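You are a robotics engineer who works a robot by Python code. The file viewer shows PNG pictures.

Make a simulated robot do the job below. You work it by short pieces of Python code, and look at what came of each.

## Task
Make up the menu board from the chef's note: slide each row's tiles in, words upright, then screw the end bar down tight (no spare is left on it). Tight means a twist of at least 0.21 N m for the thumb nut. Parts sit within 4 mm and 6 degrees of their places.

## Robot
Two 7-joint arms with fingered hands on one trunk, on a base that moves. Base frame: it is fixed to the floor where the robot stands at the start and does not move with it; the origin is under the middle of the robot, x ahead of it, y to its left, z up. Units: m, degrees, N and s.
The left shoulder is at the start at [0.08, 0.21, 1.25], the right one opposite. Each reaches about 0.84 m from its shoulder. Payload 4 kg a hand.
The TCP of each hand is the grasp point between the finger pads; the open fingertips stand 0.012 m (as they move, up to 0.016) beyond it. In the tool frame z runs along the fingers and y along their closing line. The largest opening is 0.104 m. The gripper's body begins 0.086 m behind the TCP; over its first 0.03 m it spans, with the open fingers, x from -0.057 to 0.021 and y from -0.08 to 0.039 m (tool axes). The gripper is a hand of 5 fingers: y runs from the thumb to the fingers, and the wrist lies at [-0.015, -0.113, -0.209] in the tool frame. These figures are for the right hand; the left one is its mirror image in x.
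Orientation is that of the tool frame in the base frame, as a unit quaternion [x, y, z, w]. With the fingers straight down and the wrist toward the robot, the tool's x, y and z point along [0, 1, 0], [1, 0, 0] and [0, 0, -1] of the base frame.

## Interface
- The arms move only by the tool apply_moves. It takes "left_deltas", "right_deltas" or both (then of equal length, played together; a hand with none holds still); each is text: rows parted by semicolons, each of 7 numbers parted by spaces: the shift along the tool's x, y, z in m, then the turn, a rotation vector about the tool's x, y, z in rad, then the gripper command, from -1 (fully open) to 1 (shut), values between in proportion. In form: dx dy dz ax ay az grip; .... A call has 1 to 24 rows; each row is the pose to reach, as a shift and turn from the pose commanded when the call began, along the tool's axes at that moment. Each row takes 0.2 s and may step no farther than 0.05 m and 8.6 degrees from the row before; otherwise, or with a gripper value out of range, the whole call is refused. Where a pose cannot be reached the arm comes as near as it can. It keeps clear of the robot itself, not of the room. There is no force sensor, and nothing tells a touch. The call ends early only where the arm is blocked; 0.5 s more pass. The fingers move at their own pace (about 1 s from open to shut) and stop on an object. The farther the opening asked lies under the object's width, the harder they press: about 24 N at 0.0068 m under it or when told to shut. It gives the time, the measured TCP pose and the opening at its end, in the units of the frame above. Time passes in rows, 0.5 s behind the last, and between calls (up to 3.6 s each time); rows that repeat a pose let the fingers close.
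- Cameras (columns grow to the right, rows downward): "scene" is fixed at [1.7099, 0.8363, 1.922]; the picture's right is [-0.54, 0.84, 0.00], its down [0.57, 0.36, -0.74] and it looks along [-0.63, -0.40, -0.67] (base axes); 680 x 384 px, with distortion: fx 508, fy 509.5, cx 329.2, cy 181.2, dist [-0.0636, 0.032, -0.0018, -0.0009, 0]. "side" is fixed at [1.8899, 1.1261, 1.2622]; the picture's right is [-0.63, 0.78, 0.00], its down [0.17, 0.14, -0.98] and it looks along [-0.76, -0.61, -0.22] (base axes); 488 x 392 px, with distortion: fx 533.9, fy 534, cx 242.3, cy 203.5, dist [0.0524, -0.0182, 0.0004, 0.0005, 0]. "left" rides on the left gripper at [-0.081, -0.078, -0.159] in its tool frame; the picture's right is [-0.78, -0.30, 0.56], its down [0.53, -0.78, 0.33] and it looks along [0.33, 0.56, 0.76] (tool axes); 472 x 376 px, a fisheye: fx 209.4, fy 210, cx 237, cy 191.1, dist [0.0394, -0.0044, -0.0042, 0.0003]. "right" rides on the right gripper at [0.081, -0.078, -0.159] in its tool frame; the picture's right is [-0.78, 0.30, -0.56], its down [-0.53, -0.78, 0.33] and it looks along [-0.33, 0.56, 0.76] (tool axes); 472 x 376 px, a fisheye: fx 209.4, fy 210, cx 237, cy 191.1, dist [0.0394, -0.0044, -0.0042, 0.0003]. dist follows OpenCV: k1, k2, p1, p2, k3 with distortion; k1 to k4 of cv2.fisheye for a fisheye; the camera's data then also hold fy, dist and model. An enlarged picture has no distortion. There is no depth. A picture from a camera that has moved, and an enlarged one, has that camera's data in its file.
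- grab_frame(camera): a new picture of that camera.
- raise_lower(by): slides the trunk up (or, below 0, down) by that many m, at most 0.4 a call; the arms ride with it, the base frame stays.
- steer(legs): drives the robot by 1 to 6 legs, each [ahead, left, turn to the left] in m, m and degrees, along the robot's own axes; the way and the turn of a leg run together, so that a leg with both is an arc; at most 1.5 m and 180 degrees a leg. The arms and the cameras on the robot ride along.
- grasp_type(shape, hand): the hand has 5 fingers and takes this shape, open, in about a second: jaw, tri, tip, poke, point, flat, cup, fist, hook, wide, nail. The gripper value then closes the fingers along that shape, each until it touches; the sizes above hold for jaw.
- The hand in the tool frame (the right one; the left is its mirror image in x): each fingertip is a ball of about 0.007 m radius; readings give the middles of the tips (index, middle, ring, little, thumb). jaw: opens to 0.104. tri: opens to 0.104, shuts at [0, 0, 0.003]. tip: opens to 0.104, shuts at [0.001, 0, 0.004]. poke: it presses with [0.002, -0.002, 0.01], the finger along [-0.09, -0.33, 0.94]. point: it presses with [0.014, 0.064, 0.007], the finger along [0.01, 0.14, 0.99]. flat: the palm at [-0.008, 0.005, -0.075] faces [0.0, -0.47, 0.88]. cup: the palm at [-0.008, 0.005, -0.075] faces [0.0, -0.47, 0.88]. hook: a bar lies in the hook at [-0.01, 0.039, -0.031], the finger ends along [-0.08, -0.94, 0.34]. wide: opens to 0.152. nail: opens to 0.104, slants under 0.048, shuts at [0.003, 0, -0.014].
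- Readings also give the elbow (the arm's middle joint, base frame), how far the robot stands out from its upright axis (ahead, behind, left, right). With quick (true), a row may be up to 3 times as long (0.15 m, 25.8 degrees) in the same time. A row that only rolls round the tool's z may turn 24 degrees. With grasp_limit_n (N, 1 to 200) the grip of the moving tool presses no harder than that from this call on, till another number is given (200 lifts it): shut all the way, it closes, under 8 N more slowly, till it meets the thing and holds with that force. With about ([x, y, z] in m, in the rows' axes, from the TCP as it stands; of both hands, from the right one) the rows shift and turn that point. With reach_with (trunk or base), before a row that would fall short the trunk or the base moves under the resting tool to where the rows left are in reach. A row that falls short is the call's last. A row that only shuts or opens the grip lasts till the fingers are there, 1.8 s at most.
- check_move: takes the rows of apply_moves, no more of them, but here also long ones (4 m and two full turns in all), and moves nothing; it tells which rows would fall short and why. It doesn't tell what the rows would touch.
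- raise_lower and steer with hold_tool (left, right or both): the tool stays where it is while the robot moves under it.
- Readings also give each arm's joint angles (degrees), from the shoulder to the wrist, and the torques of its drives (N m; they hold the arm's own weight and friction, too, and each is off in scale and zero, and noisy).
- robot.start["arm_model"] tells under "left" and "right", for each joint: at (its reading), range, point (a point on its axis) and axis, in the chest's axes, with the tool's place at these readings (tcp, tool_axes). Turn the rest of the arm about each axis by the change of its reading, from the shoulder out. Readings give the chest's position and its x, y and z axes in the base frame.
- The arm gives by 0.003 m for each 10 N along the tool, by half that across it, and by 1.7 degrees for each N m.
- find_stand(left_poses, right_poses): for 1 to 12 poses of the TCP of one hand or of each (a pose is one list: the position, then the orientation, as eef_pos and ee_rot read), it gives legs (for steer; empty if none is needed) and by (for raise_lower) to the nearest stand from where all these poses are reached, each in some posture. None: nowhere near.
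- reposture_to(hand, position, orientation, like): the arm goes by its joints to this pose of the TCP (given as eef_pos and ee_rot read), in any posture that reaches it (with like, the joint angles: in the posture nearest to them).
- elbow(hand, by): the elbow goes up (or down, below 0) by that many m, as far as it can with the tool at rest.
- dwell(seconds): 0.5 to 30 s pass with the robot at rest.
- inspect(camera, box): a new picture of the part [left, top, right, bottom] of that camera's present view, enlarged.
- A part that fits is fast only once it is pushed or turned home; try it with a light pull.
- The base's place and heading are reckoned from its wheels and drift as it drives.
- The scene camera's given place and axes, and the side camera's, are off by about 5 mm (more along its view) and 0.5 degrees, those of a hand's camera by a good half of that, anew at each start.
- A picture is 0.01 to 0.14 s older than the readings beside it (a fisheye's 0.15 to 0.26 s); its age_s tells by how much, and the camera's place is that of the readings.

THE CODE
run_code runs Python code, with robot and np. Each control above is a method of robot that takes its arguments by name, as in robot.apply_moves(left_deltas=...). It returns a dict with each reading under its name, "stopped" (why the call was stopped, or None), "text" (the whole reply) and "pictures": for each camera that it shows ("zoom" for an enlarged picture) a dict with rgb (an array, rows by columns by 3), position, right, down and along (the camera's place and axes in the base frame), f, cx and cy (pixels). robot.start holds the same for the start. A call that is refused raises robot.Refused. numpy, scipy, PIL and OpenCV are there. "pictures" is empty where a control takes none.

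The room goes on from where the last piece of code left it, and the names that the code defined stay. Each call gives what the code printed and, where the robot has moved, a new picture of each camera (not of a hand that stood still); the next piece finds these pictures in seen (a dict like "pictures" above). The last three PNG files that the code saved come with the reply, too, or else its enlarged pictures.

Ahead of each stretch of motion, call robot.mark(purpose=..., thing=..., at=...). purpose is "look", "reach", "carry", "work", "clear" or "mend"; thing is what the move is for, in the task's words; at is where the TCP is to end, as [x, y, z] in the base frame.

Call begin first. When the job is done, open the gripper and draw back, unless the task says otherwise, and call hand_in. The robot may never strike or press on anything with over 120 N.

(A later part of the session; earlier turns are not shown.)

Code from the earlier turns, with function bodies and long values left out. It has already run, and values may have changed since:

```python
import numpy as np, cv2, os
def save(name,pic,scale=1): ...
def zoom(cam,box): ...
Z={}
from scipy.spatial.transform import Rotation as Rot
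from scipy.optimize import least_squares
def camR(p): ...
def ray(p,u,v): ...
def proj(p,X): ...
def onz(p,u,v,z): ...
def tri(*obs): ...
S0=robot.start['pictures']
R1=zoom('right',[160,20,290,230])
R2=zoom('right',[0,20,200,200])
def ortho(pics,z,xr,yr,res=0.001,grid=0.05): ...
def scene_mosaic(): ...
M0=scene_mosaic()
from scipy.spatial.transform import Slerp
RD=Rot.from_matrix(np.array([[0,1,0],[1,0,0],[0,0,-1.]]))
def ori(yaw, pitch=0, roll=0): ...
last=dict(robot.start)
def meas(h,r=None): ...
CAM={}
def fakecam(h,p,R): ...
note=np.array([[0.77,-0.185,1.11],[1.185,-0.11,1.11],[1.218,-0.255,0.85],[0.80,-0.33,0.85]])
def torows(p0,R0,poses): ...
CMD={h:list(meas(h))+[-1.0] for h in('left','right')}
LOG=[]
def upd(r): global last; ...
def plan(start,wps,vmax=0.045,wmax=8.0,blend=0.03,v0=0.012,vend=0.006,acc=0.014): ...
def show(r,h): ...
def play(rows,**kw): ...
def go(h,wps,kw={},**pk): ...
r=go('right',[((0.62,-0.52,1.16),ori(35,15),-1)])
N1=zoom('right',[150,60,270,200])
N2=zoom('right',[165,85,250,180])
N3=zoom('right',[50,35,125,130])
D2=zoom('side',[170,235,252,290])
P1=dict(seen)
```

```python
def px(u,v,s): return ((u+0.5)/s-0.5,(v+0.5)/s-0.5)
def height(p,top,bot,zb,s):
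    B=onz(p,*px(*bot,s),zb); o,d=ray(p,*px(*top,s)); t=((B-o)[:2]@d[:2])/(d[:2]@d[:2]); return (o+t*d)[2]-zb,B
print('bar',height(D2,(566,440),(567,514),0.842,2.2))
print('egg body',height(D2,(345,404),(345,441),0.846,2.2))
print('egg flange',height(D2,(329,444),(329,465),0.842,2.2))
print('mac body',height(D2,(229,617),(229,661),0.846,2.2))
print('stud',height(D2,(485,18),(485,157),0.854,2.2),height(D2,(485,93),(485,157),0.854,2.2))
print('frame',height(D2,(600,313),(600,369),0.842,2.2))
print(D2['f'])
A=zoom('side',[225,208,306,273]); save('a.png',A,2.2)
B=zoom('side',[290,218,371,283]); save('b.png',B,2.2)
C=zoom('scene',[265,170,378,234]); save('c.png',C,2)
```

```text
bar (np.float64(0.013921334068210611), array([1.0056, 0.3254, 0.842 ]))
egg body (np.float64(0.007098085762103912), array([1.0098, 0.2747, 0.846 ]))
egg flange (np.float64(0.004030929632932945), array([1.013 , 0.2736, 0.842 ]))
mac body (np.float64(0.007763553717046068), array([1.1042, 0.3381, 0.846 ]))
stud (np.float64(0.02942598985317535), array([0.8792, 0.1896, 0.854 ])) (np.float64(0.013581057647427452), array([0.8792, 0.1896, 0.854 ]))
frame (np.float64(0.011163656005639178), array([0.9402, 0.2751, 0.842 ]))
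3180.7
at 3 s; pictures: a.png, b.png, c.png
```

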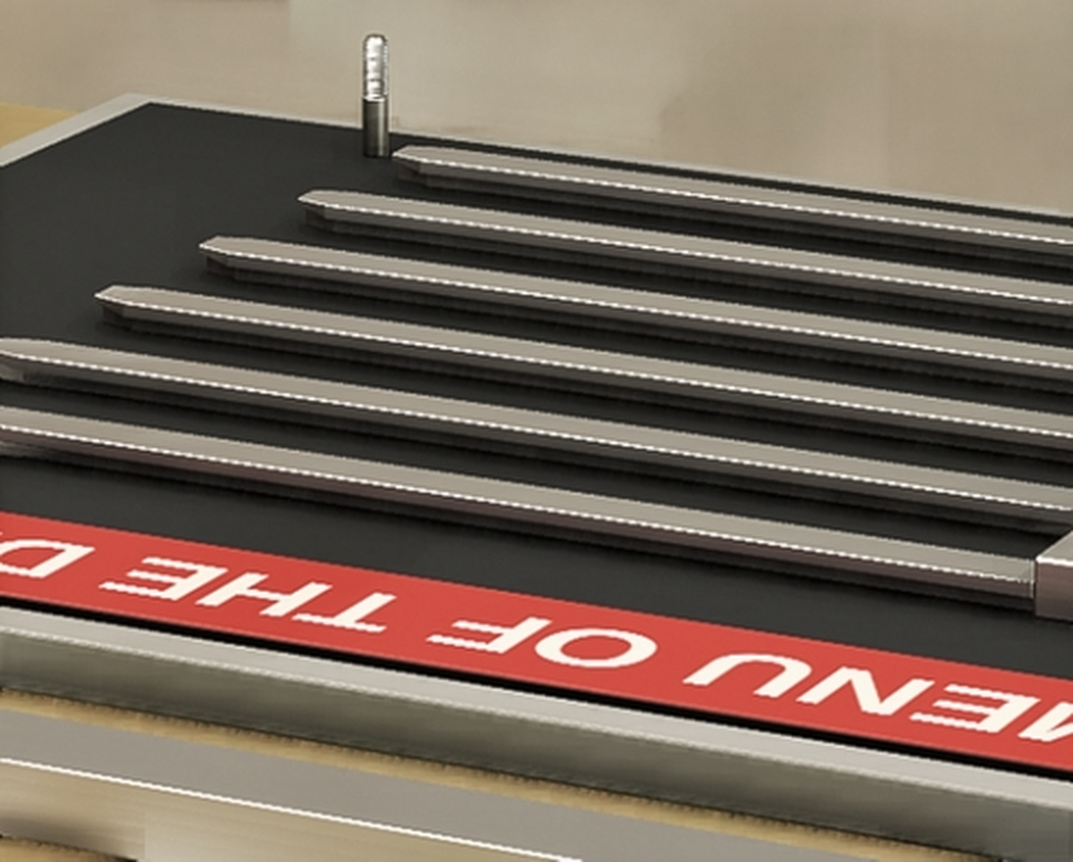

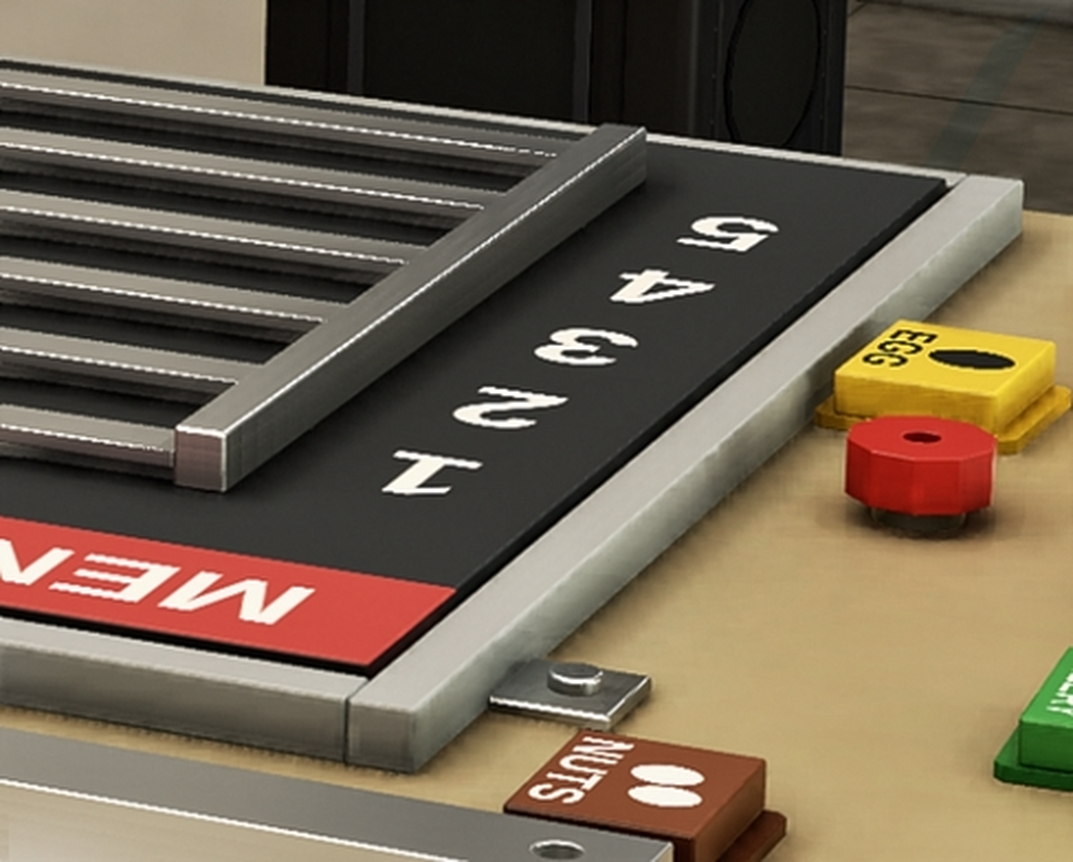

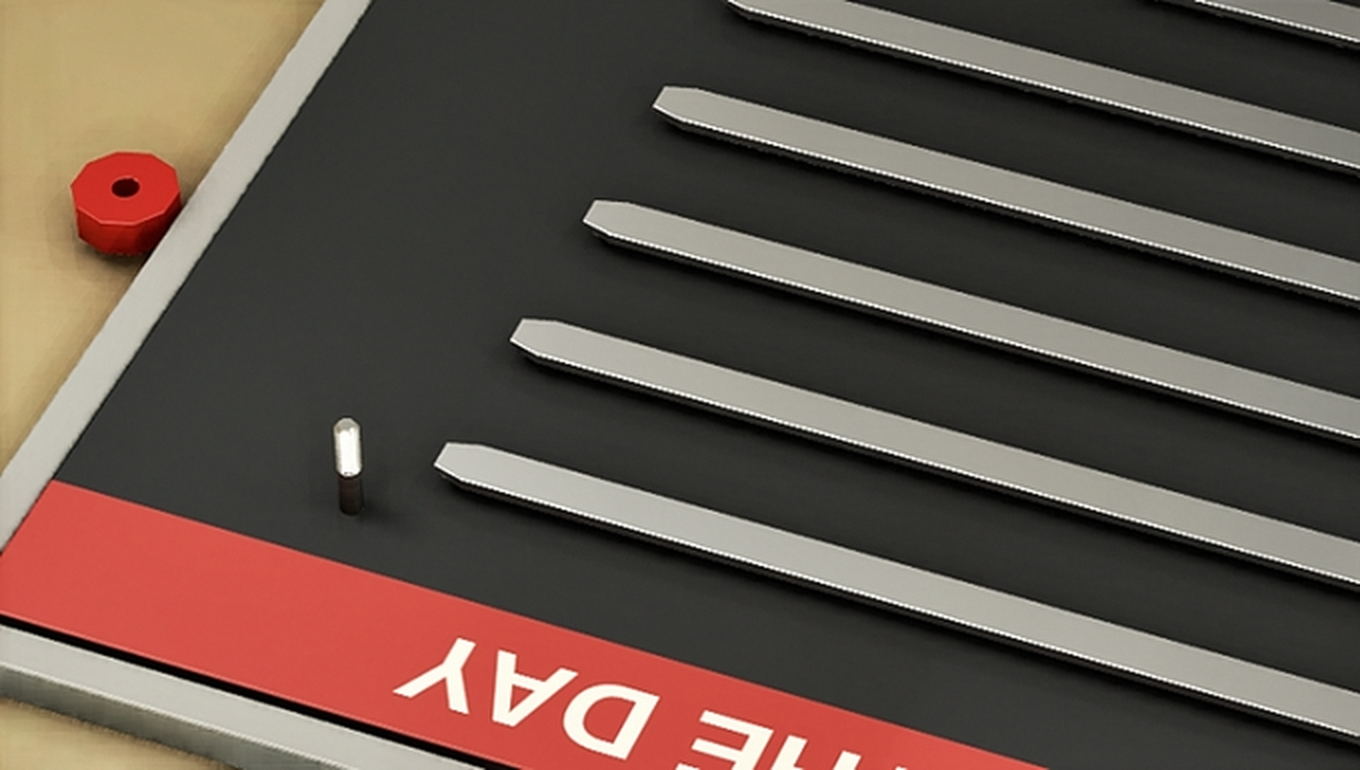

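```python
AM=robot.start['arm_model']
def rodr(a,t):
    K=np.array([[0,-a[2],a[1]],[a[2],0,-a[0]],[-a[1],a[0],0]]); return np.eye(3)+np.sin(t)*K+(1-np.cos(t))*K@K
ARM={}
for h in AM:
    m=AM[h]; ax=np.array(m['axis']); ax/=np.linalg.norm(ax,axis=1)[:,None]
    T=np.array(m['tool_axes']).T; U,_,V=np.linalg.svd(T)
    ARM[h]=dict(q0=np.array(m['at']),ax=ax,pt=np.array(m['point']),tcp=np.array(m['tcp']),T=U@V,lim=np.array(m['range']))
def fk(h,q):
    a=ARM[h]; R=np.eye(3); t=np.zeros(3); axs=[];pts=[]
    for i in range(7):
        axs.append(R@a['ax'][i]); pts.append(R@a['pt'][i]+t)
        Ri=rodr(a['ax'][i],np.radians(q[i]-a['q0'][i])); t=R@(a['pt'][i]-Ri@a['pt'][i])+t; R=R@Ri
    return R@a['tcp']+t,R@a['T'],np.array(axs),np.array(pts)
p,R,axs,pts=fk('right',last['right_joint angles']); Ca=np.array(last['chest axes']).T
print(Ca@p+last['chest position'],last['right_eef_pos'],Rot.from_matrix(Ca@R).as_quat(),Ca@pts[3]+last['chest position'])
def ik(h,p,R,q0,margin=3,it=80):
    a=ARM[h]; q=np.array(q0,float); lo=a['lim'][:,0]+margin; hi=a['lim'][:,1]-margin; q=np.clip(q,lo,hi); Rm=R.as_matrix()
    for k in range(it):
        pp,RR,axs,pts=fk(h,q); e=np.r_[p-pp,0.25*cv2.Rodrigues(Rm@RR.T)[0].ravel()]
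        if np.linalg.norm(e)<3e-4: return q,True
        J=np.vstack([np.cross(axs,pp-pts).T,0.25*axs.T]); free=np.ones(7,bool)
        for _ in range(3):
            Jf=J*free; dq=np.degrees(Jf.T@np.linalg.solve(Jf@Jf.T+2e-4*np.eye(6),e))
            bad=((q<=lo+1e-6)&(dq<0))|((q>=hi-1e-6)&(dq>0))
            if not bad.any(): break
            free&=~bad
        m=np.abs(dq).max()
        if m>15: dq*=15/m
        q=np.clip(q+dq,lo,hi)
    return q,False
def yawrange(h,p,pitch=0):
    q,ok=ik(h,p,ori(0,pitch),ARM[h]['q0'],it=200); y0=0
    if not ok:
        for y0 in (20,-20,40,-40,70,-70):
            q,ok=ik(h,p,ori(y0,pitch),ARM[h]['q0'],it=200)
            if ok:break
    if not ok: return None
    out=[]
    for sg in(-1,1):
        qq=q;y=y0
        while abs(y)<260:
            q2,ok=ik(h,p,ori(y+sg*10,pitch),qq)
            if not ok:break
            qq=q2;y+=sg*10
        out.append(y)
    return out
for dz in(-0.2,-0.3,-0.39,-0.5,-0.6):
    print('tcp z rel chest',dz)
    for x in(0.3,0.4,0.5,0.6,0.7):
        print(x,[yawrange('right',np.array([x,y,dz])) for y in(0.2,0.0,-0.2,-0.4)])
```

```text
[ 0.6136 -0.521   1.1606] [0.6175, -0.5207, 1.1588] [0.4586 0.8789 0.1169 0.0589] [ 0.3167 -0.397   1.2447]
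tcp z rel chest -0.2
0.3 [[-90, 210], [-40, 150], [40, 80], [-260, 70]]
0.4 [[-70, 170], [-160, 170], [-210, 120], [-230, 110]]
0.5 [[-50, 120], [-120, 170], [-180, 150], [-180, 110]]
0.6 [[-10, 80], [-80, 110], [-120, 110], [-130, 70]]
0.7 [None, [-40, 60], [-70, 60], [-80, 30]]
tcp z rel chest -0.3
0.3 [[-110, 230], [-20, 260], [10, 30], [-260, 50]]
0.4 [[-70, 160], [-160, 240], [-210, 220], [-230, 180]]
0.5 [[-40, 120], [-140, 190], [-180, 190], [-200, 150]]
0.6 [[-10, 70], [-80, 110], [-120, 110], [-120, 70]]
0.7 [None, [-30, 60], [-70, 60], [-70, 20]]
tcp z rel chest -0.39
0.3 [[-90, 200], [-40, 260], [-140, 120], [-260, 150]]
0.4 [[-60, 150], [-160, 230], [-210, 220], [-230, 170]]
0.5 [[-30, 110], [-120, 160], [-180, 190], [-180, 120]]
0.6 [[0, 60], [-70, 100], [-110, 100], [-110, 60]]
0.7 [None, [-20, 40], [-60, 50], [-60, 10]]
tcp z rel chest -0.5
0.3 [[-50, 160], [-160, 260], [-140, 120], [-250, 140]]
0.4 [[-30, 120], [-140, 210], [-190, 210], [-210, 150]]
0.5 [[-10, 80], [-90, 120], [-150, 130], [-140, 80]]
0.6 [None, [-40, 70], [-80, 70], [-90, 30]]
0.7 [None, None, [-30, 10], None]
tcp z rel chest -0.6
0.3 [[-20, 120], [-130, 230], [-210, 110], [-220, 100]]
0.4 [[0, 90], [-90, 140], [-170, 60], [-160, 80]]
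0.5 [None, [-50, 90], [-100, 90], [-100, 40]]
0.6 [None, [10, 20], [-50, 40], [-40, -10]]
0.7 [None, None, None, None]
at 3 s; pictures: none, as the robot has not moved
```

```python
g=robot.grab_frame(camera='left'); print(g.keys()); gl=g['pictures']['left']
print(gl['position'],S0['left']['position'],gl['along'],S0['left']['along'])
gr=robot.grab_frame(camera='right')['pictures']['right']; print(gr['position'],P1['right']['position'],N1['position'],gr['along'],P1['right']['along'])
p,R=meas('right'); print('nominal from reading',p+R.apply([0.081,-0.078,-0.159]),'from cmd',CMD['right'][0]+CMD['right'][1].apply([0.081,-0.078,-0.159]))
def zoomat(cam,full,X,half):
    uv=proj(full,X); c=uv.mean(0); h,w=full['rgb'].shape[:2]
    hw=max(half,(uv[:,0].max()-uv[:,0].min())/2+3); hh=max(half*0.8,(uv[:,1].max()-uv[:,1].min())/2+3)
    return zoom(cam,[max(0,c[0]-hw),max(0,c[1]-hh),min(w,c[0]+hw),min(h,c[1]+hh)])
MS=[zoom('side',[u,v,u+81,v+65]) for v in(200,250) for u in range(70,410,65)]
ML=[zoom('left',[u,v,u+80,v+70]) for u,v in [(230,90),(280,70),(330,70),(290,125),(230,150),(180,140),(200,200),(270,30),(220,50),(340,110)]]
MR=[zoom('right',[u,v,u+60,v+55]) for u,v in [(45,35),(85,35),(70,75),(110,70),(120,40),(95,135),(100,95)]]
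save('o1.png',ortho(MS,0.855,(0.5,1.25),(-0.45,0.8),0.001))
save('o2.png',ortho(ML,0.855,(0.5,1.25),(-0.45,0.8),0.001))
save('o3.png',ortho([R1,R2],0.855,(0.5,1.25),(-0.45,0.8),0.001))
```

```text
dict_keys(['stopped', 'text', 'taken', 'pictures'])
[0.4542 0.2172 1.2586] [0.4536 0.2182 1.2567] [ 0.554   0.3347 -0.7623] [ 0.5552  0.3343 -0.7615]
[ 0.4751 -0.521   1.295 ] [ 0.4751 -0.521   1.295 ] [ 0.4751 -0.521   1.295 ] [ 0.792   0.1477 -0.5924] [ 0.792   0.1477 -0.5924]
nominal from reading [ 0.4763 -0.521   1.2929] from cmd [ 0.4781 -0.5205  1.2934]
at 3 s; pictures: o1.png, o2.png, o3.png
```

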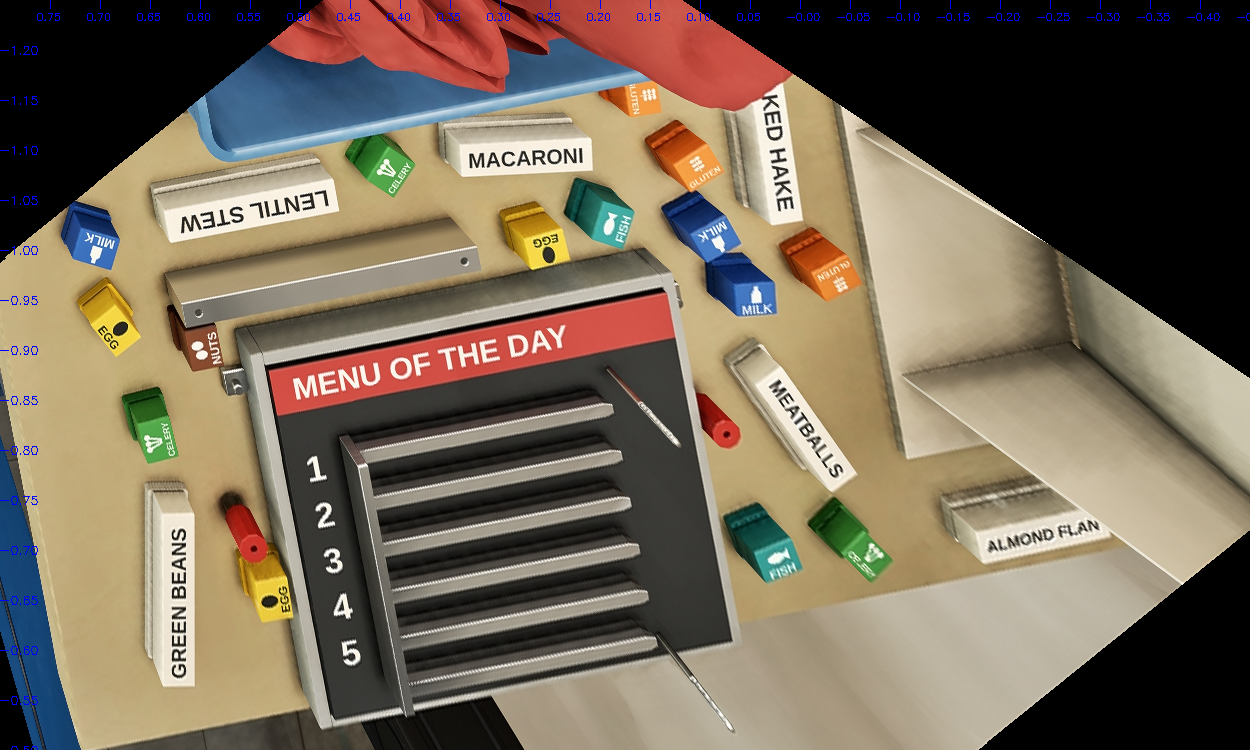

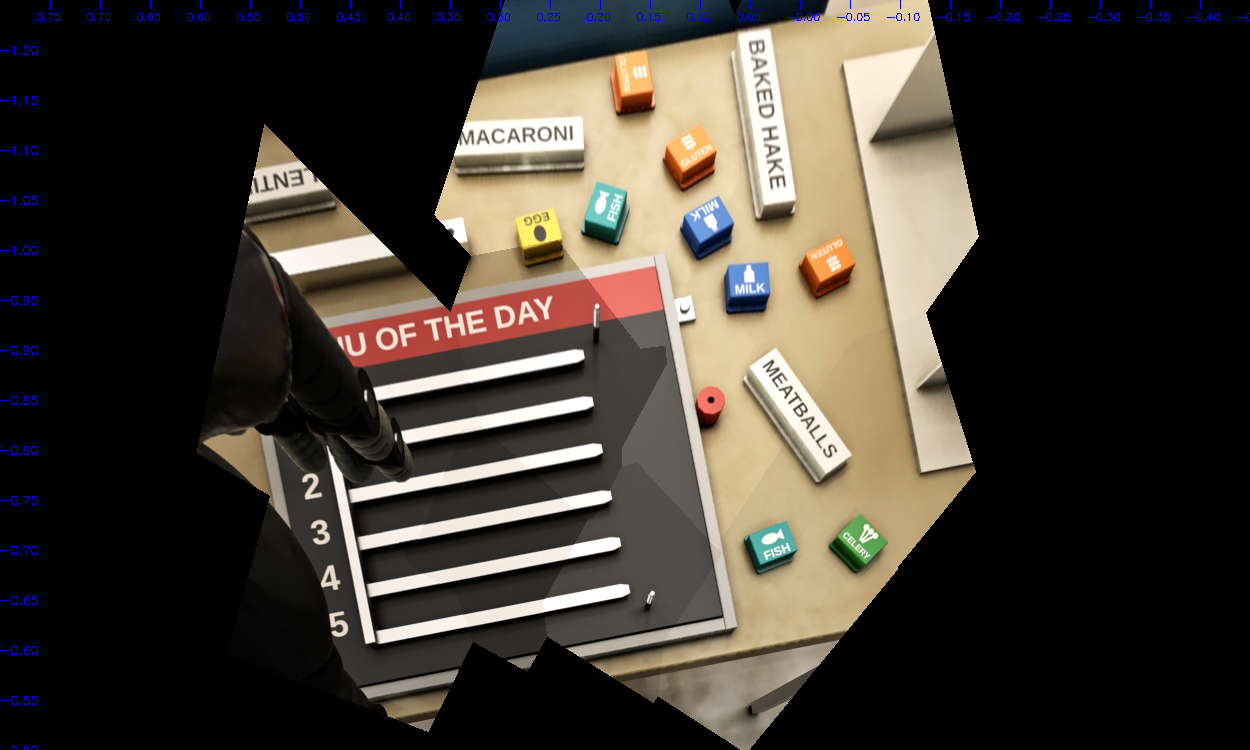

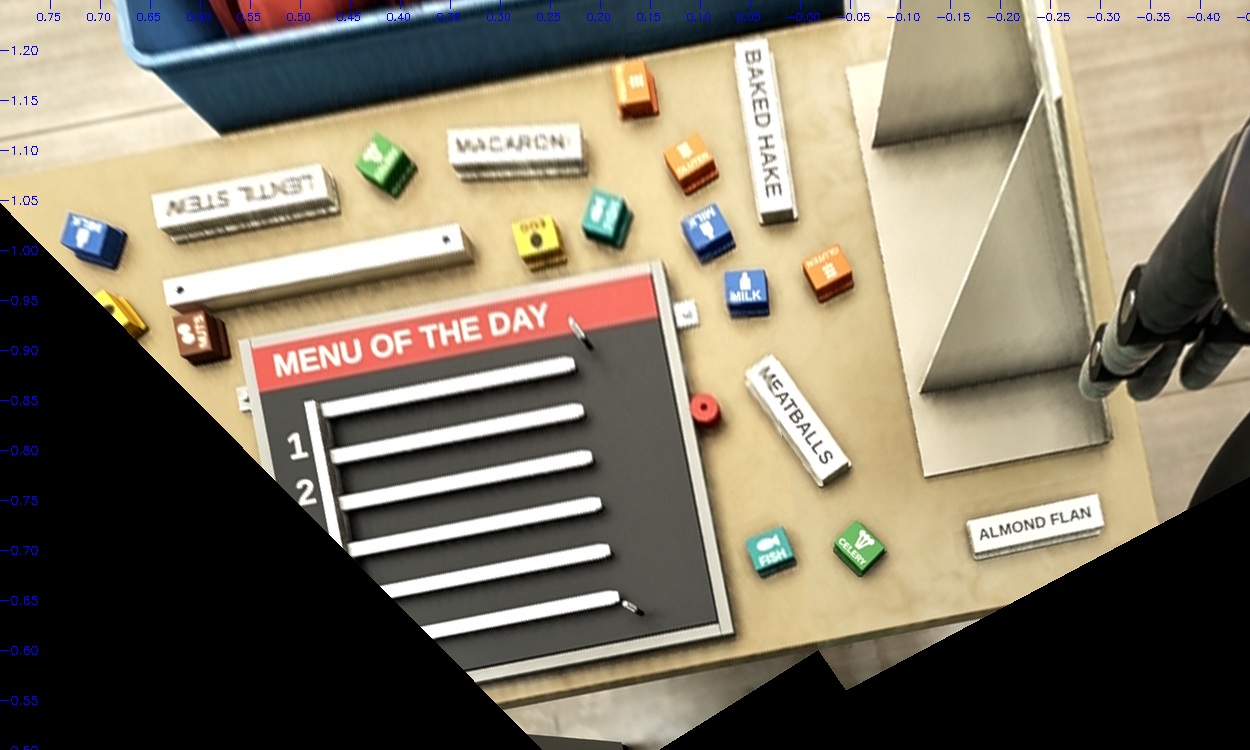

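```python
from scipy.ndimage import gaussian_filter1d, gaussian_filter
def axes(a):
    a=np.radians(a); return np.array([np.sin(a),-np.cos(a),0]),np.array([np.cos(a),np.sin(a),0])  # u (text direction), v (text up)
def bestpic(pics,X):
    best=None
    for p in pics:
        if ((X-p['position'])@np.array(p['along'])).min()<=0: continue
        uv=proj(p,X); h,w=p['rgb'].shape[:2]
        m=min(uv[:,0].min(),w-uv[:,0].max(),uv[:,1].min(),h-uv[:,1].max())
        if best is None or m>best[0]: best=(m,p)
    return best
def patch(pics,c,a,L,W,res=0.00025):
    u,v=axes(a); us=(np.arange(int(round(L/res))+1)*res-L/2); vs=-(np.arange(int(round(W/res))+1)*res-W/2)
    P=(np.array(c)[None,None]+us[None,:,None]*u+vs[:,None,None]*v); sh=P.shape[:2]; P=P.reshape(-1,3)
    out=np.zeros(sh+(3,),np.uint8); best=np.full(sh,-1e9)
    if isinstance(pics,dict): pics=[pics]
    cor=P[[0,sh[1]-1,-1,-sh[1]]]; b=bestpic(pics,cor)
    if b is not None and b[0]>0: pics=[b[1]]
    for p in pics:
        uv=proj(p,P); h,w=p['rgb'].shape[:2]; U=uv[:,0].reshape(sh).astype(np.float32); V=uv[:,1].reshape(sh).astype(np.float32)
        sc=np.minimum(np.minimum(U,w-1-U),np.minimum(V,h-1-V)); m=(sc>best)&(sc>=0)
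        if m.any(): im=cv2.remap(p['rgb'],U,V,cv2.INTER_CUBIC); out[m]=im[m]; best[m]=sc[m]
    return out
def edge1d(prof,x0,win):
    g=np.linalg.norm(gaussian_filter1d(prof.astype(float),1.2,axis=0,order=1),axis=1)
    a=max(1,int(x0-win)); b=min(len(g)-2,int(x0+win)); i=a+np.argmax(g[a:b+1])
    d=(g[i-1]-g[i+1])/(2*(g[i-1]-2*g[i]+g[i+1])-1e-9); return i+np.clip(d,-.5,.5),g[i]
def fitrect(pics,c,a,L,W,wins=(0.003,0.002,0.001,0.001),res=0.00025):
    c=np.array(c,float)
    for win in wins:
        im=patch(pics,c,a,L+0.016,W+0.016,res); H,Wd=im.shape[:2]; cy,cx=(H-1)/2,(Wd-1)/2; hl,hw=L/2/res,W/2/res; w=win/res
        def seg(c0,h,k): return slice(int(c0+h*k[0]),int(c0+h*k[1]))
        ks=[(-0.85,-0.1),(0.1,0.85)]
        T=[edge1d(im[:,seg(cx,hl,k)].mean(1),cy-hw,w)[0] for k in ks]; B=[edge1d(im[:,seg(cx,hl,k)].mean(1),cy+hw,w)[0] for k in ks]
        Le=[edge1d(im[seg(cy,hw,k)].mean(0),cx-hl,w)[0] for k in ks]; Ri=[edge1d(im[seg(cy,hw,k)].mean(0),cx+hl,w)[0] for k in ks]
        u,v=axes(a); c=c+u*((np.mean(Le)+np.mean(Ri))/2-cx)*res-v*((np.mean(T)+np.mean(B))/2-cy)*res
        d1=-((T[1]-T[0])+(B[1]-B[0]))/2/(0.95*hl); d2=((Le[1]-Le[0])+(Ri[1]-Ri[0]))/2/(0.95*hw)
        a+=np.degrees((d1*L**2+d2*W**2)/(L**2+W**2))
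    return c,a,(np.mean(Ri)-np.mean(Le))*res,(np.mean(B)-np.mean(T))*res
def m2w(u,v): 
    X=np.array([1.25-v*0.0008,0.8-u*0.0008,0.858]); o=S0['scene']['position']; return o+(X-o)*(0.855-o[2])/(0.858-o[2])
init={'MILKa':(123,307,165),'EGGa':(145,410,-53),'CELa':(202,547,100),'NUTS':(259,434,100),'EGGb':(348,747,97),'CELb':(489,213,56),'EGGc':(687,308,192),'FISHa':(768,280,72),'GLUa':(804,117,-85),'GLUb':(876,208,30),'MILKb':(899,296,-150),'MILKc':(951,372,2),'GLUc':(1051,346,-152),'FISHb':(979,699,18),'CELc':(1092,696,-42),
'LENTIL':(319,261,190.5),'MAC':(660,193,2.5),'HAKE':(972,169,-81.5),'MEAT':(1014,536,-54),'FLAN':(1315,670,11.5),'BEANS':(228,749,90)}
LEN={k:0.040 for k in init}; LEN.update(LENTIL=0.170,HAKE=0.170,BEANS=0.170,MAC=0.130,MEAT=0.130,FLAN=0.130)
TS={}; ims=[]
for k,(u,v,a) in init.items():
    c,a,L,W=fitrect(M0,m2w(u,v),a,LEN[k],0.033); TS[k]=(c,a); print(k,c,round(a,1),round(L*1000,1),round(W*1000,1))
def sheet(ims,width=1500):
    rows=[];cur=[];w=0
    for im in ims:
        if w+im.shape[1]>width and cur: rows.append(cur);cur=[];w=0
        cur.append(im);w+=im.shape[1]+4
    rows.append(cur); out=[]
    for r_ in rows:
        H=max(i.shape[0] for i in r_); o=np.zeros((H+4,max(width,r_[0].shape[1]),3),np.uint8); x=0
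        for i in r_: o[:i.shape[0],x:x+i.shape[1]]=i; x+=i.shape[1]+4
        out.append(o)
    Wm=max(o.shape[1] for o in out)
    return np.vstack([np.pad(o,((0,0),(0,Wm-o.shape[1]),(0,0))) for o in out])
def marked(pics,c,a,L,W,pad=0.016,res=0.00025):
    im=patch(pics,c,a,L+pad,W+pad,res).copy(); H,Wd=im.shape[:2]; b=int(round(pad/2/res))
    for x,y in[(b,b),(Wd-1-b,b),(b,H-1-b),(Wd-1-b,H-1-b)]: cv2.drawMarker(im,(x,y),(255,0,255),cv2.MARKER_CROSS,14,1)
    return im
save('t.png',sheet([marked(M0,*TS[k],LEN[k],0.033) for k in TS]))
```

```text
MILKa [1.0024 0.7016 0.855 ] 163.6 40.4 32.3
EGGa [0.9204 0.6818 0.855 ] -51.5 40.5 32.3
CELa [0.8102 0.6387 0.855 ] 104.0 40.8 32.3
NUTS [0.9019 0.5935 0.855 ] 101.2 40.5 32.6
EGGb [0.6496 0.5217 0.855 ] 99.7 40.6 33.1
CELb [1.0795 0.4068 0.855 ] 54.4 40.1 34.1
EGGc [1.001  0.2486 0.855 ] 194.9 40.4 32.3
FISHa [1.0247 0.1815 0.855 ] 72.0 40.1 32.6
GLUa [1.1564 0.1535 0.855 ] -80.4 40.0 31.9
GLUb [1.0835 0.0963 0.855 ] 26.8 40.4 32.5
MILKb [1.0108 0.0775 0.855 ] -150.0 40.2 32.4
MILKc [0.9501 0.0373 0.855 ] 4.2 40.5 32.3
GLUc [ 0.9712 -0.0445  0.855 ] -152.2 40.1 32.3
FISHb [0.6861 0.0125 0.855 ] 21.4 40.3 32.6
CELc [ 0.6893 -0.0776  0.855 ] -45.8 41.0 32.5
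LENTIL [1.0404 0.5463 0.855 ] 190.6 171.8 32.4
MAC [1.0937 0.2701 0.855 ] 2.8 131.9 32.4
HAKE [1.1128 0.0197 0.855 ] -81.2 171.8 32.5
MEAT [ 0.8187 -0.015   0.855 ] -56.2 132.2 34.1
FLAN [ 0.7116 -0.2559  0.855 ] 12.0 132.2 32.5
BEANS [0.6498 0.6184 0.855 ] 90.4 172.0 33.7
at 3 s; pictures: t.png
```

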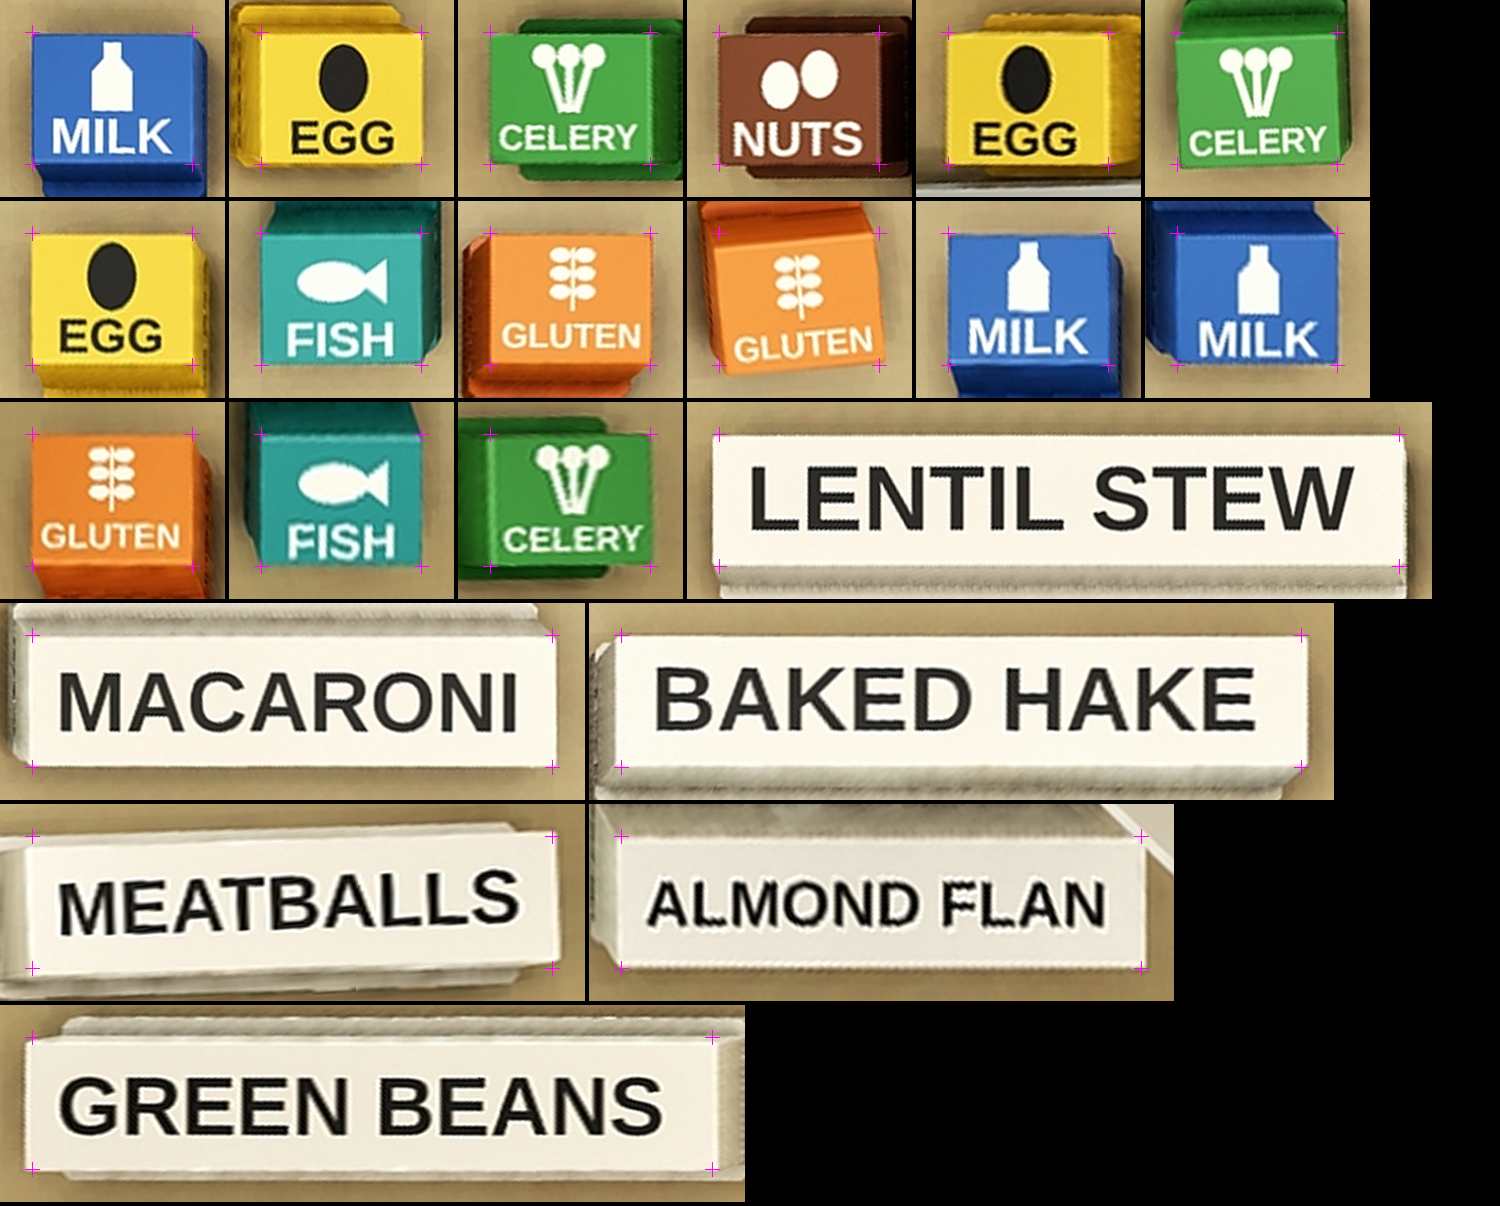

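```python
for k in LEN: LEN[k]={0.04:0.04,0.17:0.172,0.13:0.132}.get(LEN[k],LEN[k])
TS['MEAT']=fitrect(M0,TS['MEAT'][0],-54.3,0.132,0.032,wins=(0.0012,0.001,0.001))[:2]
RES=0.00025
def gray(im):
    return cv2.cvtColor(im,cv2.COLOR_RGB2GRAY).astype(np.float32)
KIND={k:(k[:-1] if k[-1] in 'abc' else k) for k in TS}
SRC={'MILK':'MILKa','EGG':'EGGc','CEL':'CELa','FISH':'FISHa','GLU':'GLUc'}
TM={}
for kd in set(KIND.values()):
    k=SRC.get(kd,kd); TM[kd]=gray(patch(M0,*TS[k],LEN[k]-0.002,0.030))
def match(pics,tm,c,a,search=0.004,angs=(0,),mode=cv2.MOTION_EUCLIDEAN,blur=1.5,res=RES):
    c=np.array(c,float); th,tw=tm.shape; L,W=(tw-1)*res,(th-1)*res; t=gaussian_filter(tm,blur); best=None
    n=int(round(search/res))
    for da in angs:
        im=gaussian_filter(gray(patch(pics,c,a+da,L+2*n*res,W+2*n*res,res)),blur)
        s=cv2.matchTemplate(im,t,cv2.TM_CCOEFF_NORMED); _,mx,_,loc=cv2.minMaxLoc(s)
        if best is None or mx>best[0]: best=(mx,loc,da)
    mx,loc,da=best; a+=da; u,v=axes(a); c=c+u*(loc[0]-n)*res-v*(loc[1]-n)*res
    for _ in range(2):
        m=12; im=gaussian_filter(gray(patch(pics,c,a,L+2*m*res,W+2*m*res,res)),blur); Wm=np.array([[1,0,m],[0,1,m]],np.float32)
        try: mx,Wm=cv2.findTransformECC(t,im,Wm,mode,(3,60,1e-5),None,1)
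        except cv2.error: return c,a,0
        cc=np.array([(tw-1)/2,(th-1)/2]); d=Wm[:,:2]@cc+Wm[:,2]-cc-m; u,v=axes(a); c=c+u*d[0]*res-v*d[1]*res
        a-=np.degrees(np.arctan2(Wm[1,0]-Wm[0,1],Wm[0,0]+Wm[1,1]))
    return c,float(a),float(mx)
for k in TS:
    c,a,s=match(M0,TM[KIND[k]],*TS[k],angs=(-4,0,4)); print(k,((c-TS[k][0])*1000).round(1),round(a-TS[k][1],1),round(s,3)); TS[k]=(c,a)
# board in the scene pictures
save('b1.png',patch(M0,(0.77,0.29,0.8555),10.8,0.46,0.42,0.0004))
```

```text
MILKa [0. 0. 0.] 0.0 1.0
EGGa [-1.   0.1  0. ] 0.0 0.999
CELa [ 0. -0.  0.] -0.0 1.0
NUTS [-0.  0.  0.] 0.0 1.0
EGGb [-0.2 -1.1  0. ] -0.2 0.998
CELb [-0.3 -1.   0. ] 1.8 0.997
EGGc [-0.  0.  0.] -0.0 1.0
FISHa [-0.  0.  0.] 0.0 1.0
GLUa [-0.8  0.1  0. ] -0.1 0.978
GLUb [-1.8 -1.6  0. ] 5.3 0.967
MILKb [-0.2  0.   0. ] 0.0 0.997
MILKc [-0.5 -0.5  0. ] 0.1 0.995
GLUc [0. 0. 0.] -0.0 1.0
FISHb [-0.1 -0.4  0. ] -0.4 0.995
CELc [-0.7 -0.8  0. ] 0.6 0.988
LENTIL [-0.  0.  0.] 0.0 1.0
MAC [-0.  0.  0.] 0.0 1.0
HAKE [ 0. -0.  0.] -0.0 1.0
MEAT [-0.  0.  0.] 0.0 1.0
FLAN [-0. -0.  0.] -0.0 1.0
BEANS [-0.  0.  0.] -0.0 1.0
at 3 s; pictures: b1.png
```

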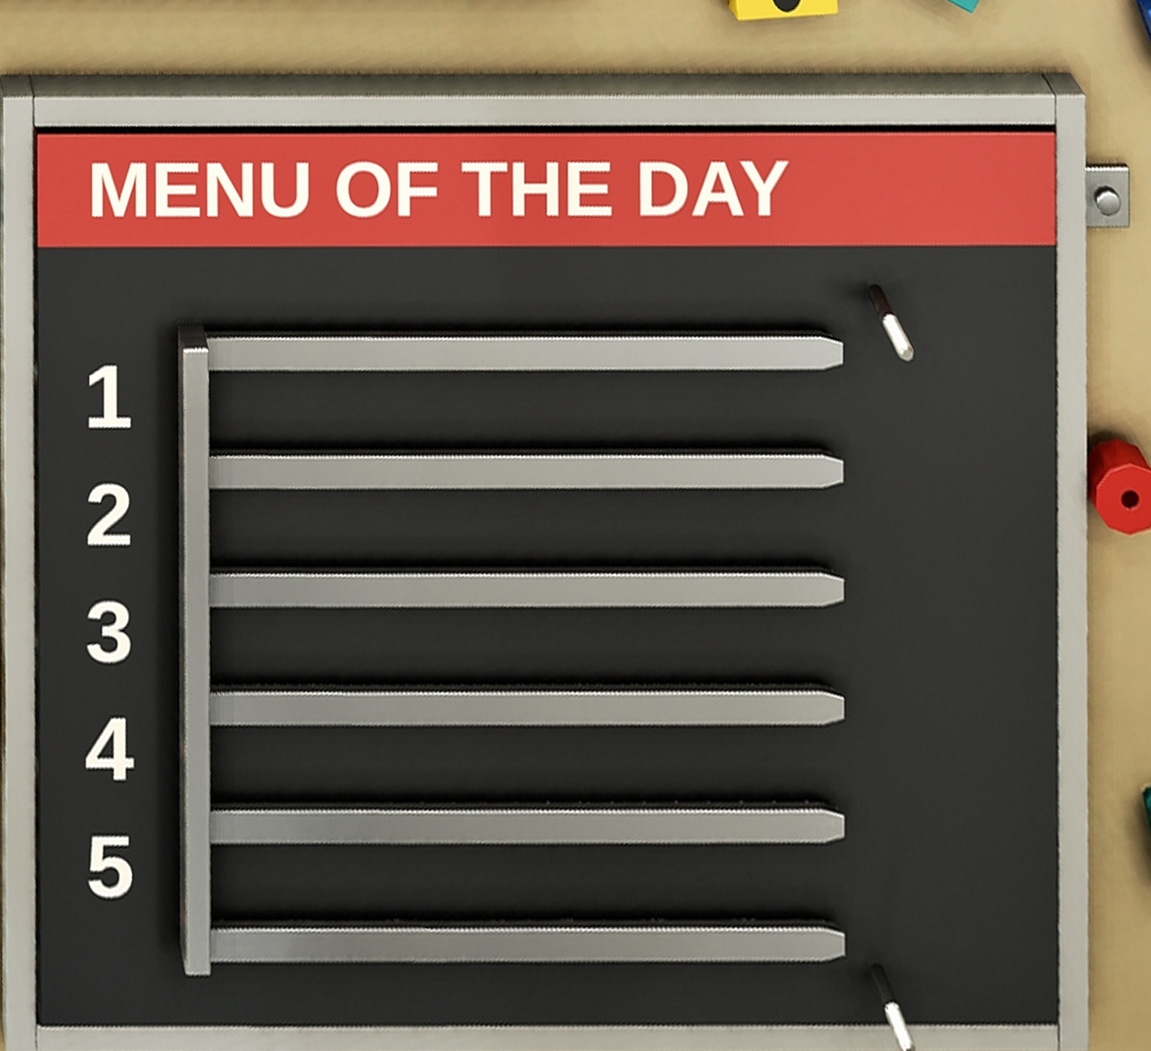

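```python
def b1w(u,v,z):
    U,V=axes(10.8); X=np.array([0.77,0.29,0.8555])+U*(u-575)*0.0004-V*(v-525)*0.0004; o=S0['scene']['position']; return o+(X-o)*(z-o[2])/(0.8555-o[2])
FE={}
for k in TS: FE[k]=dict(c=TS[k][0],a=TS[k][1],tm=TM[KIND[k]],grp='tile')
for k,(u,v,L,W) in {'MENU':(200,190,0.096,0.03),'OFTHE':(475,190,0.118,0.03),'DAY':(713,190,0.068,0.03),'n1':(109,397,0.03,0.034),'n2':(109,515,0.03,0.034),'n3':(109,632,0.03,0.034),'n4':(109,750,0.03,0.034),'n5':(109,867,0.03,0.034)}.items():
    c=b1w(u,v,0.8555); FE[k]=dict(c=c,a=10.8,tm=gray(patch(M0,c,10.8,L,W)),grp='board')
c=b1w(825,589.5,0.8625); TIP=gray(patch(M0,c,10.8,0.028,0.022))
for i in range(6):
    c,a,s=match(M0,TIP,b1w(825,353.5+118*i,0.8625),10.8,mode=cv2.MOTION_TRANSLATION); FE['tip%d'%i]=dict(c=c,a=10.8,tm=TIP,grp='rail')
VIEWS={'scene':M0,'side':MS,'L0':ML,'R0':[R1,R2],'R1':MR}
OBS=[]
for vn,pics in VIEWS.items():
    out=[]
    for k,f in FE.items():
        th,tw=f['tm'].shape; u,v=axes(f['a']); cor=np.array([f['c']+u*su*tw*RES/2+v*sv*th*RES/2 for su in(-1,1) for sv in(-1,1)])
        b=bestpic(pics,cor)
        if b is None or b[0]<0: continue
        c0=f['c']+({'L0':np.array([0.016,0.008,0]),'R0':np.array([0.014,0.014,0]),'R1':np.array([0.01,0.012,0])}.get(vn,0))
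        c,a,s=match(pics,f['tm'],c0,f['a'],search=0.018,mode=cv2.MOTION_TRANSLATION,blur=2.5)
        if s>0.85:
            o=np.array(pics[0]['position']); d=c-o; d/=np.linalg.norm(d); OBS.append((vn,k,camR(pics[0])@d)); out.append('%s(%.0f,%.0f)%.2f'%(k,*((c-f['c'])[:2]*1000),s))
    print(vn,' '.join(out))
```

```text
scene MILKa(-0,0)1.00 EGGa(0,-0)1.00 CELa(0,-0)1.00 NUTS(-0,0)1.00 EGGb(-0,0)1.00 CELb(-0,0)1.00 EGGc(0,0)1.00 FISHa(-0,0)1.00 GLUa(0,-0)0.97 GLUb(0,0)0.97 MILKb(0,0)1.00 MILKc(0,0)1.00 GLUc(0,0)1.00 FISHb(0,-0)1.00 CELc(0,0)0.99 FLAN(0,0)1.00 OFTHE(-0,0)1.00 DAY(-0,0)1.00 n1(-0,-0)1.00 n2(-0,0)1.00 n3(0,-0)1.00 n4(-0,0)1.00 n5(0,0)1.00 tip0(-0,0)1.00 tip1(-0,-0)1.00 tip2(0,-0)1.00 tip3(-0,0)1.00 tip4(0,-0)1.00 tip5(0,-0)1.00
side MILKa(-2,2)1.00 EGGa(-1,3)1.00 CELa(-1,3)0.99 EGGb(1,5)0.98 CELb(-1,3)0.99 EGGc(-0,5)0.99 FISHa(-0,5)0.99 GLUb(-1,5)0.93 MILKb(0,6)0.98 MILKc(1,7)0.98 GLUc(0,7)0.95 FISHb(3,9)0.97 CELc(4,10)0.92 MAC(-1,3)0.99 MEAT(2,8)0.94 MENU(-3,1)1.00 OFTHE(-3,2)1.00 DAY(-2,2)1.00 n1(-2,2)1.00 n2(-2,3)1.00 n3(-2,3)1.00 n4(-2,3)1.00 n5(-2,3)0.99 tip0(-2,3)0.97 tip1(-1,3)0.96 tip2(-1,3)0.95 tip3(-1,4)0.94 tip4(-0,4)0.93 tip5(-0,4)0.92
L0 EGGc(22,13)0.98 FISHa(21,13)0.97 GLUa(22,13)0.90 GLUb(21,14)0.91 MILKb(21,14)0.98 MILKc(22,14)0.98 GLUc(22,14)0.95 FISHb(22,15)0.99 HAKE(22,14)0.97 MEAT(22,15)0.98 DAY(25,15)0.99 n2(25,15)0.99 n3(25,14)0.99 n4(25,14)0.98 n5(25,14)0.97 tip0(25,14)0.96 tip1(25,14)0.96 tip2(25,15)0.97 tip3(25,15)0.96 tip4(25,15)0.96 tip5(25,15)0.96
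R0 MILKa(15,15)0.88 NUTS(16,16)0.88 EGGc(14,17)0.91 FISHa(14,17)0.85 MILKb(14,18)0.93 MILKc(14,18)0.96 GLUc(14,19)0.91 FISHb(17,19)0.91 CELc(17,19)0.96 HAKE(13,18)0.91 MEAT(16,19)0.96 FLAN(16,20)0.96 MENU(18,19)0.95 OFTHE(18,19)0.94 DAY(18,19)0.94 n1(19,20)0.94 tip0(18,19)0.93 tip1(19,19)0.94 tip2(19,20)0.94 tip3(19,20)0.94 tip4(19,20)0.95 tip5(19,20)0.92
R1 MILKa(12,24)0.88 EGGa(12,25)0.87 EGGb(14,27)0.90 CELb(12,26)0.93 EGGc(13,27)0.98 FISHa(14,27)0.94 MILKb(14,27)0.97 MILKc(15,28)0.98 FISHb(16,28)0.99 CELc(16,29)0.98 LENTIL(12,25)0.91 MAC(13,27)0.97 MEAT(15,28)0.98 FLAN(16,29)0.99 MENU(16,30)0.96 OFTHE(16,30)0.96 DAY(17,31)0.92 tip0(17,30)0.91 tip1(17,30)0.92 tip2(17,31)0.92 tip3(17,31)0.92 tip4(17,31)0.93
at 3 s; pictures: none, as the robot has not moved
```

```python
names=list(FE); GZ={'tile':0,'board':1,'rail':2}
PV={vn:(np.array(p[0]['position'],float),camR(p[0])) for vn,p in VIEWS.items()}
def campose(vn,x):
    o,R=PV[vn]; m={'scene':0,'side':1,'L0':2,'R0':3,'R1':3}[vn]; d=x[6*m:6*m+6]
    o=o+R.T@d[:3]; R=Rot.from_rotvec(d[3:]).as_matrix().T@R
    if vn in('L0','R0','R1'):
        j=4+['L0','R0','R1'].index(vn); e=x[6*j:6*j+6]; o=o+e[:3]; R=R@Rot.from_rotvec(e[3:]).as_matrix().T
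    return o,R
sig=np.r_[[.005,.005,.01]+[np.radians(.5)]*3,[.005,.005,.01]+[np.radians(.5)]*3,[.003]*3+[np.radians(.3)]*3,[.003]*3+[np.radians(.3)]*3,([.001]*3+[np.radians(.1)]*3)*3]
def resid(x):
    cp={vn:campose(vn,x) for vn in VIEWS}; z=x[42:45]; xy=x[45:].reshape(-1,2); r=[x[:42]/sig]
    for vn,k,d in OBS:
        o,R=cp[vn]; X=np.r_[xy[names.index(k)],z[GZ[FE[k]['grp']]]]; c=R@(X-o); n=np.linalg.norm(c); r.append((c/n-d)*n/0.00015)
    r.append((xy-np.array([FE[k]['c'][:2] for k in names])).ravel()/1.0)
    return np.concatenate(r)
# every feature has a scene observation by construction
have={k for vn,k,d in OBS if vn=='scene'}
for k in names:
    if k not in have:
        d=FE[k]['c']-PV['scene'][0]; OBS.append(('scene',k,PV['scene'][1]@d/np.linalg.norm(d)))
x0=np.r_[np.zeros(42),0.855,0.856,0.863,np.array([FE[k]['c'][:2] for k in names]).ravel()]
sol=least_squares(resid,x0,loss='soft_l1',x_scale=1e-3); x=sol.x
print(np.round(x[:42].reshape(-1,6)*[1000,1000,1000,57.3,57.3,57.3],2)); print('z',x[42:45])
r=resid(x)[42:42+3*len(OBS)].reshape(-1,3)*0.15
for vn in VIEWS: print(vn,np.sqrt((r[[o[0]==vn for o in OBS]]**2).sum(1).mean()).round(2),'mm')
cov=np.linalg.inv(sol.jac.T@sol.jac); print('sd',np.sqrt(np.diag(cov))[42:49])
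W={k:np.r_[x[45:].reshape(-1,2)[i],x[42+GZ[FE[k]['grp']]]] for i,k in enumerate(names)}
tp=np.array([W['tip%d'%i] for i in range(6)]); print(tp,np.linalg.norm(np.diff(tp,axis=0),axis=1),np.degrees(np.arctan2(*(tp[0]-tp[5])[1::-1])))
```

```text
[[ 0.42  3.46 10.9  -0.1   0.1   0.09]
 [-1.35 -0.62  8.51  0.13 -0.04  0.06]
 [ 0.2   1.16 -3.82 -0.01  0.07  0.1 ]
 [-0.15  0.93 -0.11  0.03  0.18  0.13]
 [-0.25 -0.04  0.15  0.    0.01 -0.01]
 [-0.06  0.4   0.53 -0.   -0.05  0.06]
 [ 0.33 -0.28 -0.57 -0.    0.04 -0.08]]
z [0.8634 0.8654 0.8722]
scene 0.15 mm
side 0.12 mm
L0 0.1 mm
R0 0.1 mm
R1 0.13 mm
sd [0.0023 0.0023 0.0023 0.0024 0.0031 0.0023 0.003 ]
[[0.8743 0.2217 0.8722]
 [0.8291 0.213  0.8722]
 [0.7839 0.2045 0.8722]
 [0.7388 0.1958 0.8722]
 [0.6936 0.1872 0.8722]
 [0.6485 0.1787 0.8722]] [0.046  0.046  0.046  0.046  0.0459] 10.795457961836847
at 3 s; pictures: none, as the robot has not moved
```

```python
XCAL=x.copy()
def withpose(p,o,R):
    q=dict(p); q['position']=np.array(o); q['right'],q['down'],q['along']=R; return q
POSE={vn:campose(vn,XCAL) for vn in VIEWS}
def sc(p): return withpose(p,*POSE['scene'])
def sd(p): return withpose(p,*POSE['side'])
M0c=[sc(p) for p in M0]
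s=1.5
for n,a,b in [('stud far top',(421,385),(287,271)),('stud far base',(423,427),(289,334)),('stud near top',(610,86),(569,146)),('stud near base',(611,123),(570,201)),('nut hole',(319,278),(197,257))]:
    print(n,*tri((sc(Z['s1']),*px(*a,s)),(sd(Z['d1']),*px(*b,s))))
print('nut2 hole',*tri((sc(Z['s2']),*px(682,351,1.5)),(sd(B),*px(921,437,2.2))))
print('bar hole',*tri((sc(Z['s2']),*px(123,515,1.5)),(sd(D2),*px(672,434,2.2))))
ZT=0.852
print('bar',height(sd(D2),(566,440),(567,514),ZT,2.2))
print('egg body',height(sd(D2),(345,404),(345,441),ZT+0.004,2.2))
print('egg flange',height(sd(D2),(329,444),(329,465),ZT,2.2))
print('frame',height(sd(B),(347,705),(347,764),ZT,2.2))
print('stop',height(sd(B),(222,436),(222,490),0.8654,2.2))
print('nut head',height(sd(B),(925,461),(925,516),ZT+0.004,2.2))
for n,a,b in [('stand top near',(211,83),(143,134)),('stand top far',(120,167),(33,148))]:
    X=tri((sc(S0['scene']),*a),(sd(S0['side']),*b))[0]; print(n,X)
n1=zoom('scene',[262,172,292,198]); n2=zoom('side',[166,222,200,248]); n3=zoom('side',[340,236,376,266])
save('n.png',sheet([cv2.resize(i['rgb'],None,fx=1.5,fy=1.5,interpolation=cv2.INTER_CUBIC) for i in(n2,n3)]))
print(n2['f'],n2['rgb'].shape)
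```

```text
stud far top [0.8949 0.2024 0.8928] [0.00015638321798210324, 0.00015638321798199217]
stud far base [0.8977 0.2048 0.8658] [0.00042779978882669285, 0.00042779978882675996]
stud near top [0.636  0.154  0.8935] [0.00016846588967723867, 0.00016846588967722314]
stud near base [0.6352 0.1541 0.8652] [0.0001652206369611127, 0.0001652206369612201]
nut hole [0.8371 0.0918 0.8682] [8.477524765790598e-05, 8.47752476581177e-05]
nut2 hole [0.7278 0.5543 0.8674] [0.00017652367147102566, 0.00017652367147111628]
bar hole [1.0026 0.3449 0.8651] [0.0003001331129850605, 0.00030013311298502076]
bar (np.float64(0.013631287718940621), array([1.0175, 0.3337, 0.852 ]))
egg body (np.float64(0.006950649765460226), array([1.0216, 0.284 , 0.856 ]))
egg flange (np.float64(0.003947899858588788), array([1.0246, 0.2828, 0.852 ]))
frame (np.float64(0.010364051758865678), array([0.9086, 0.5413, 0.852 ]))
stop (np.float64(0.010219842372983345), array([0.8306, 0.4672, 0.8654]))
nut head (np.float64(0.010515134563377049), array([0.7381, 0.5607, 0.856 ]))
stand top near [ 0.7876 -0.1602  1.1181]
stand top far [ 1.191  -0.0921  1.1146]
7672.4 (392, 488, 3)
at 3 s; pictures: n.png
```

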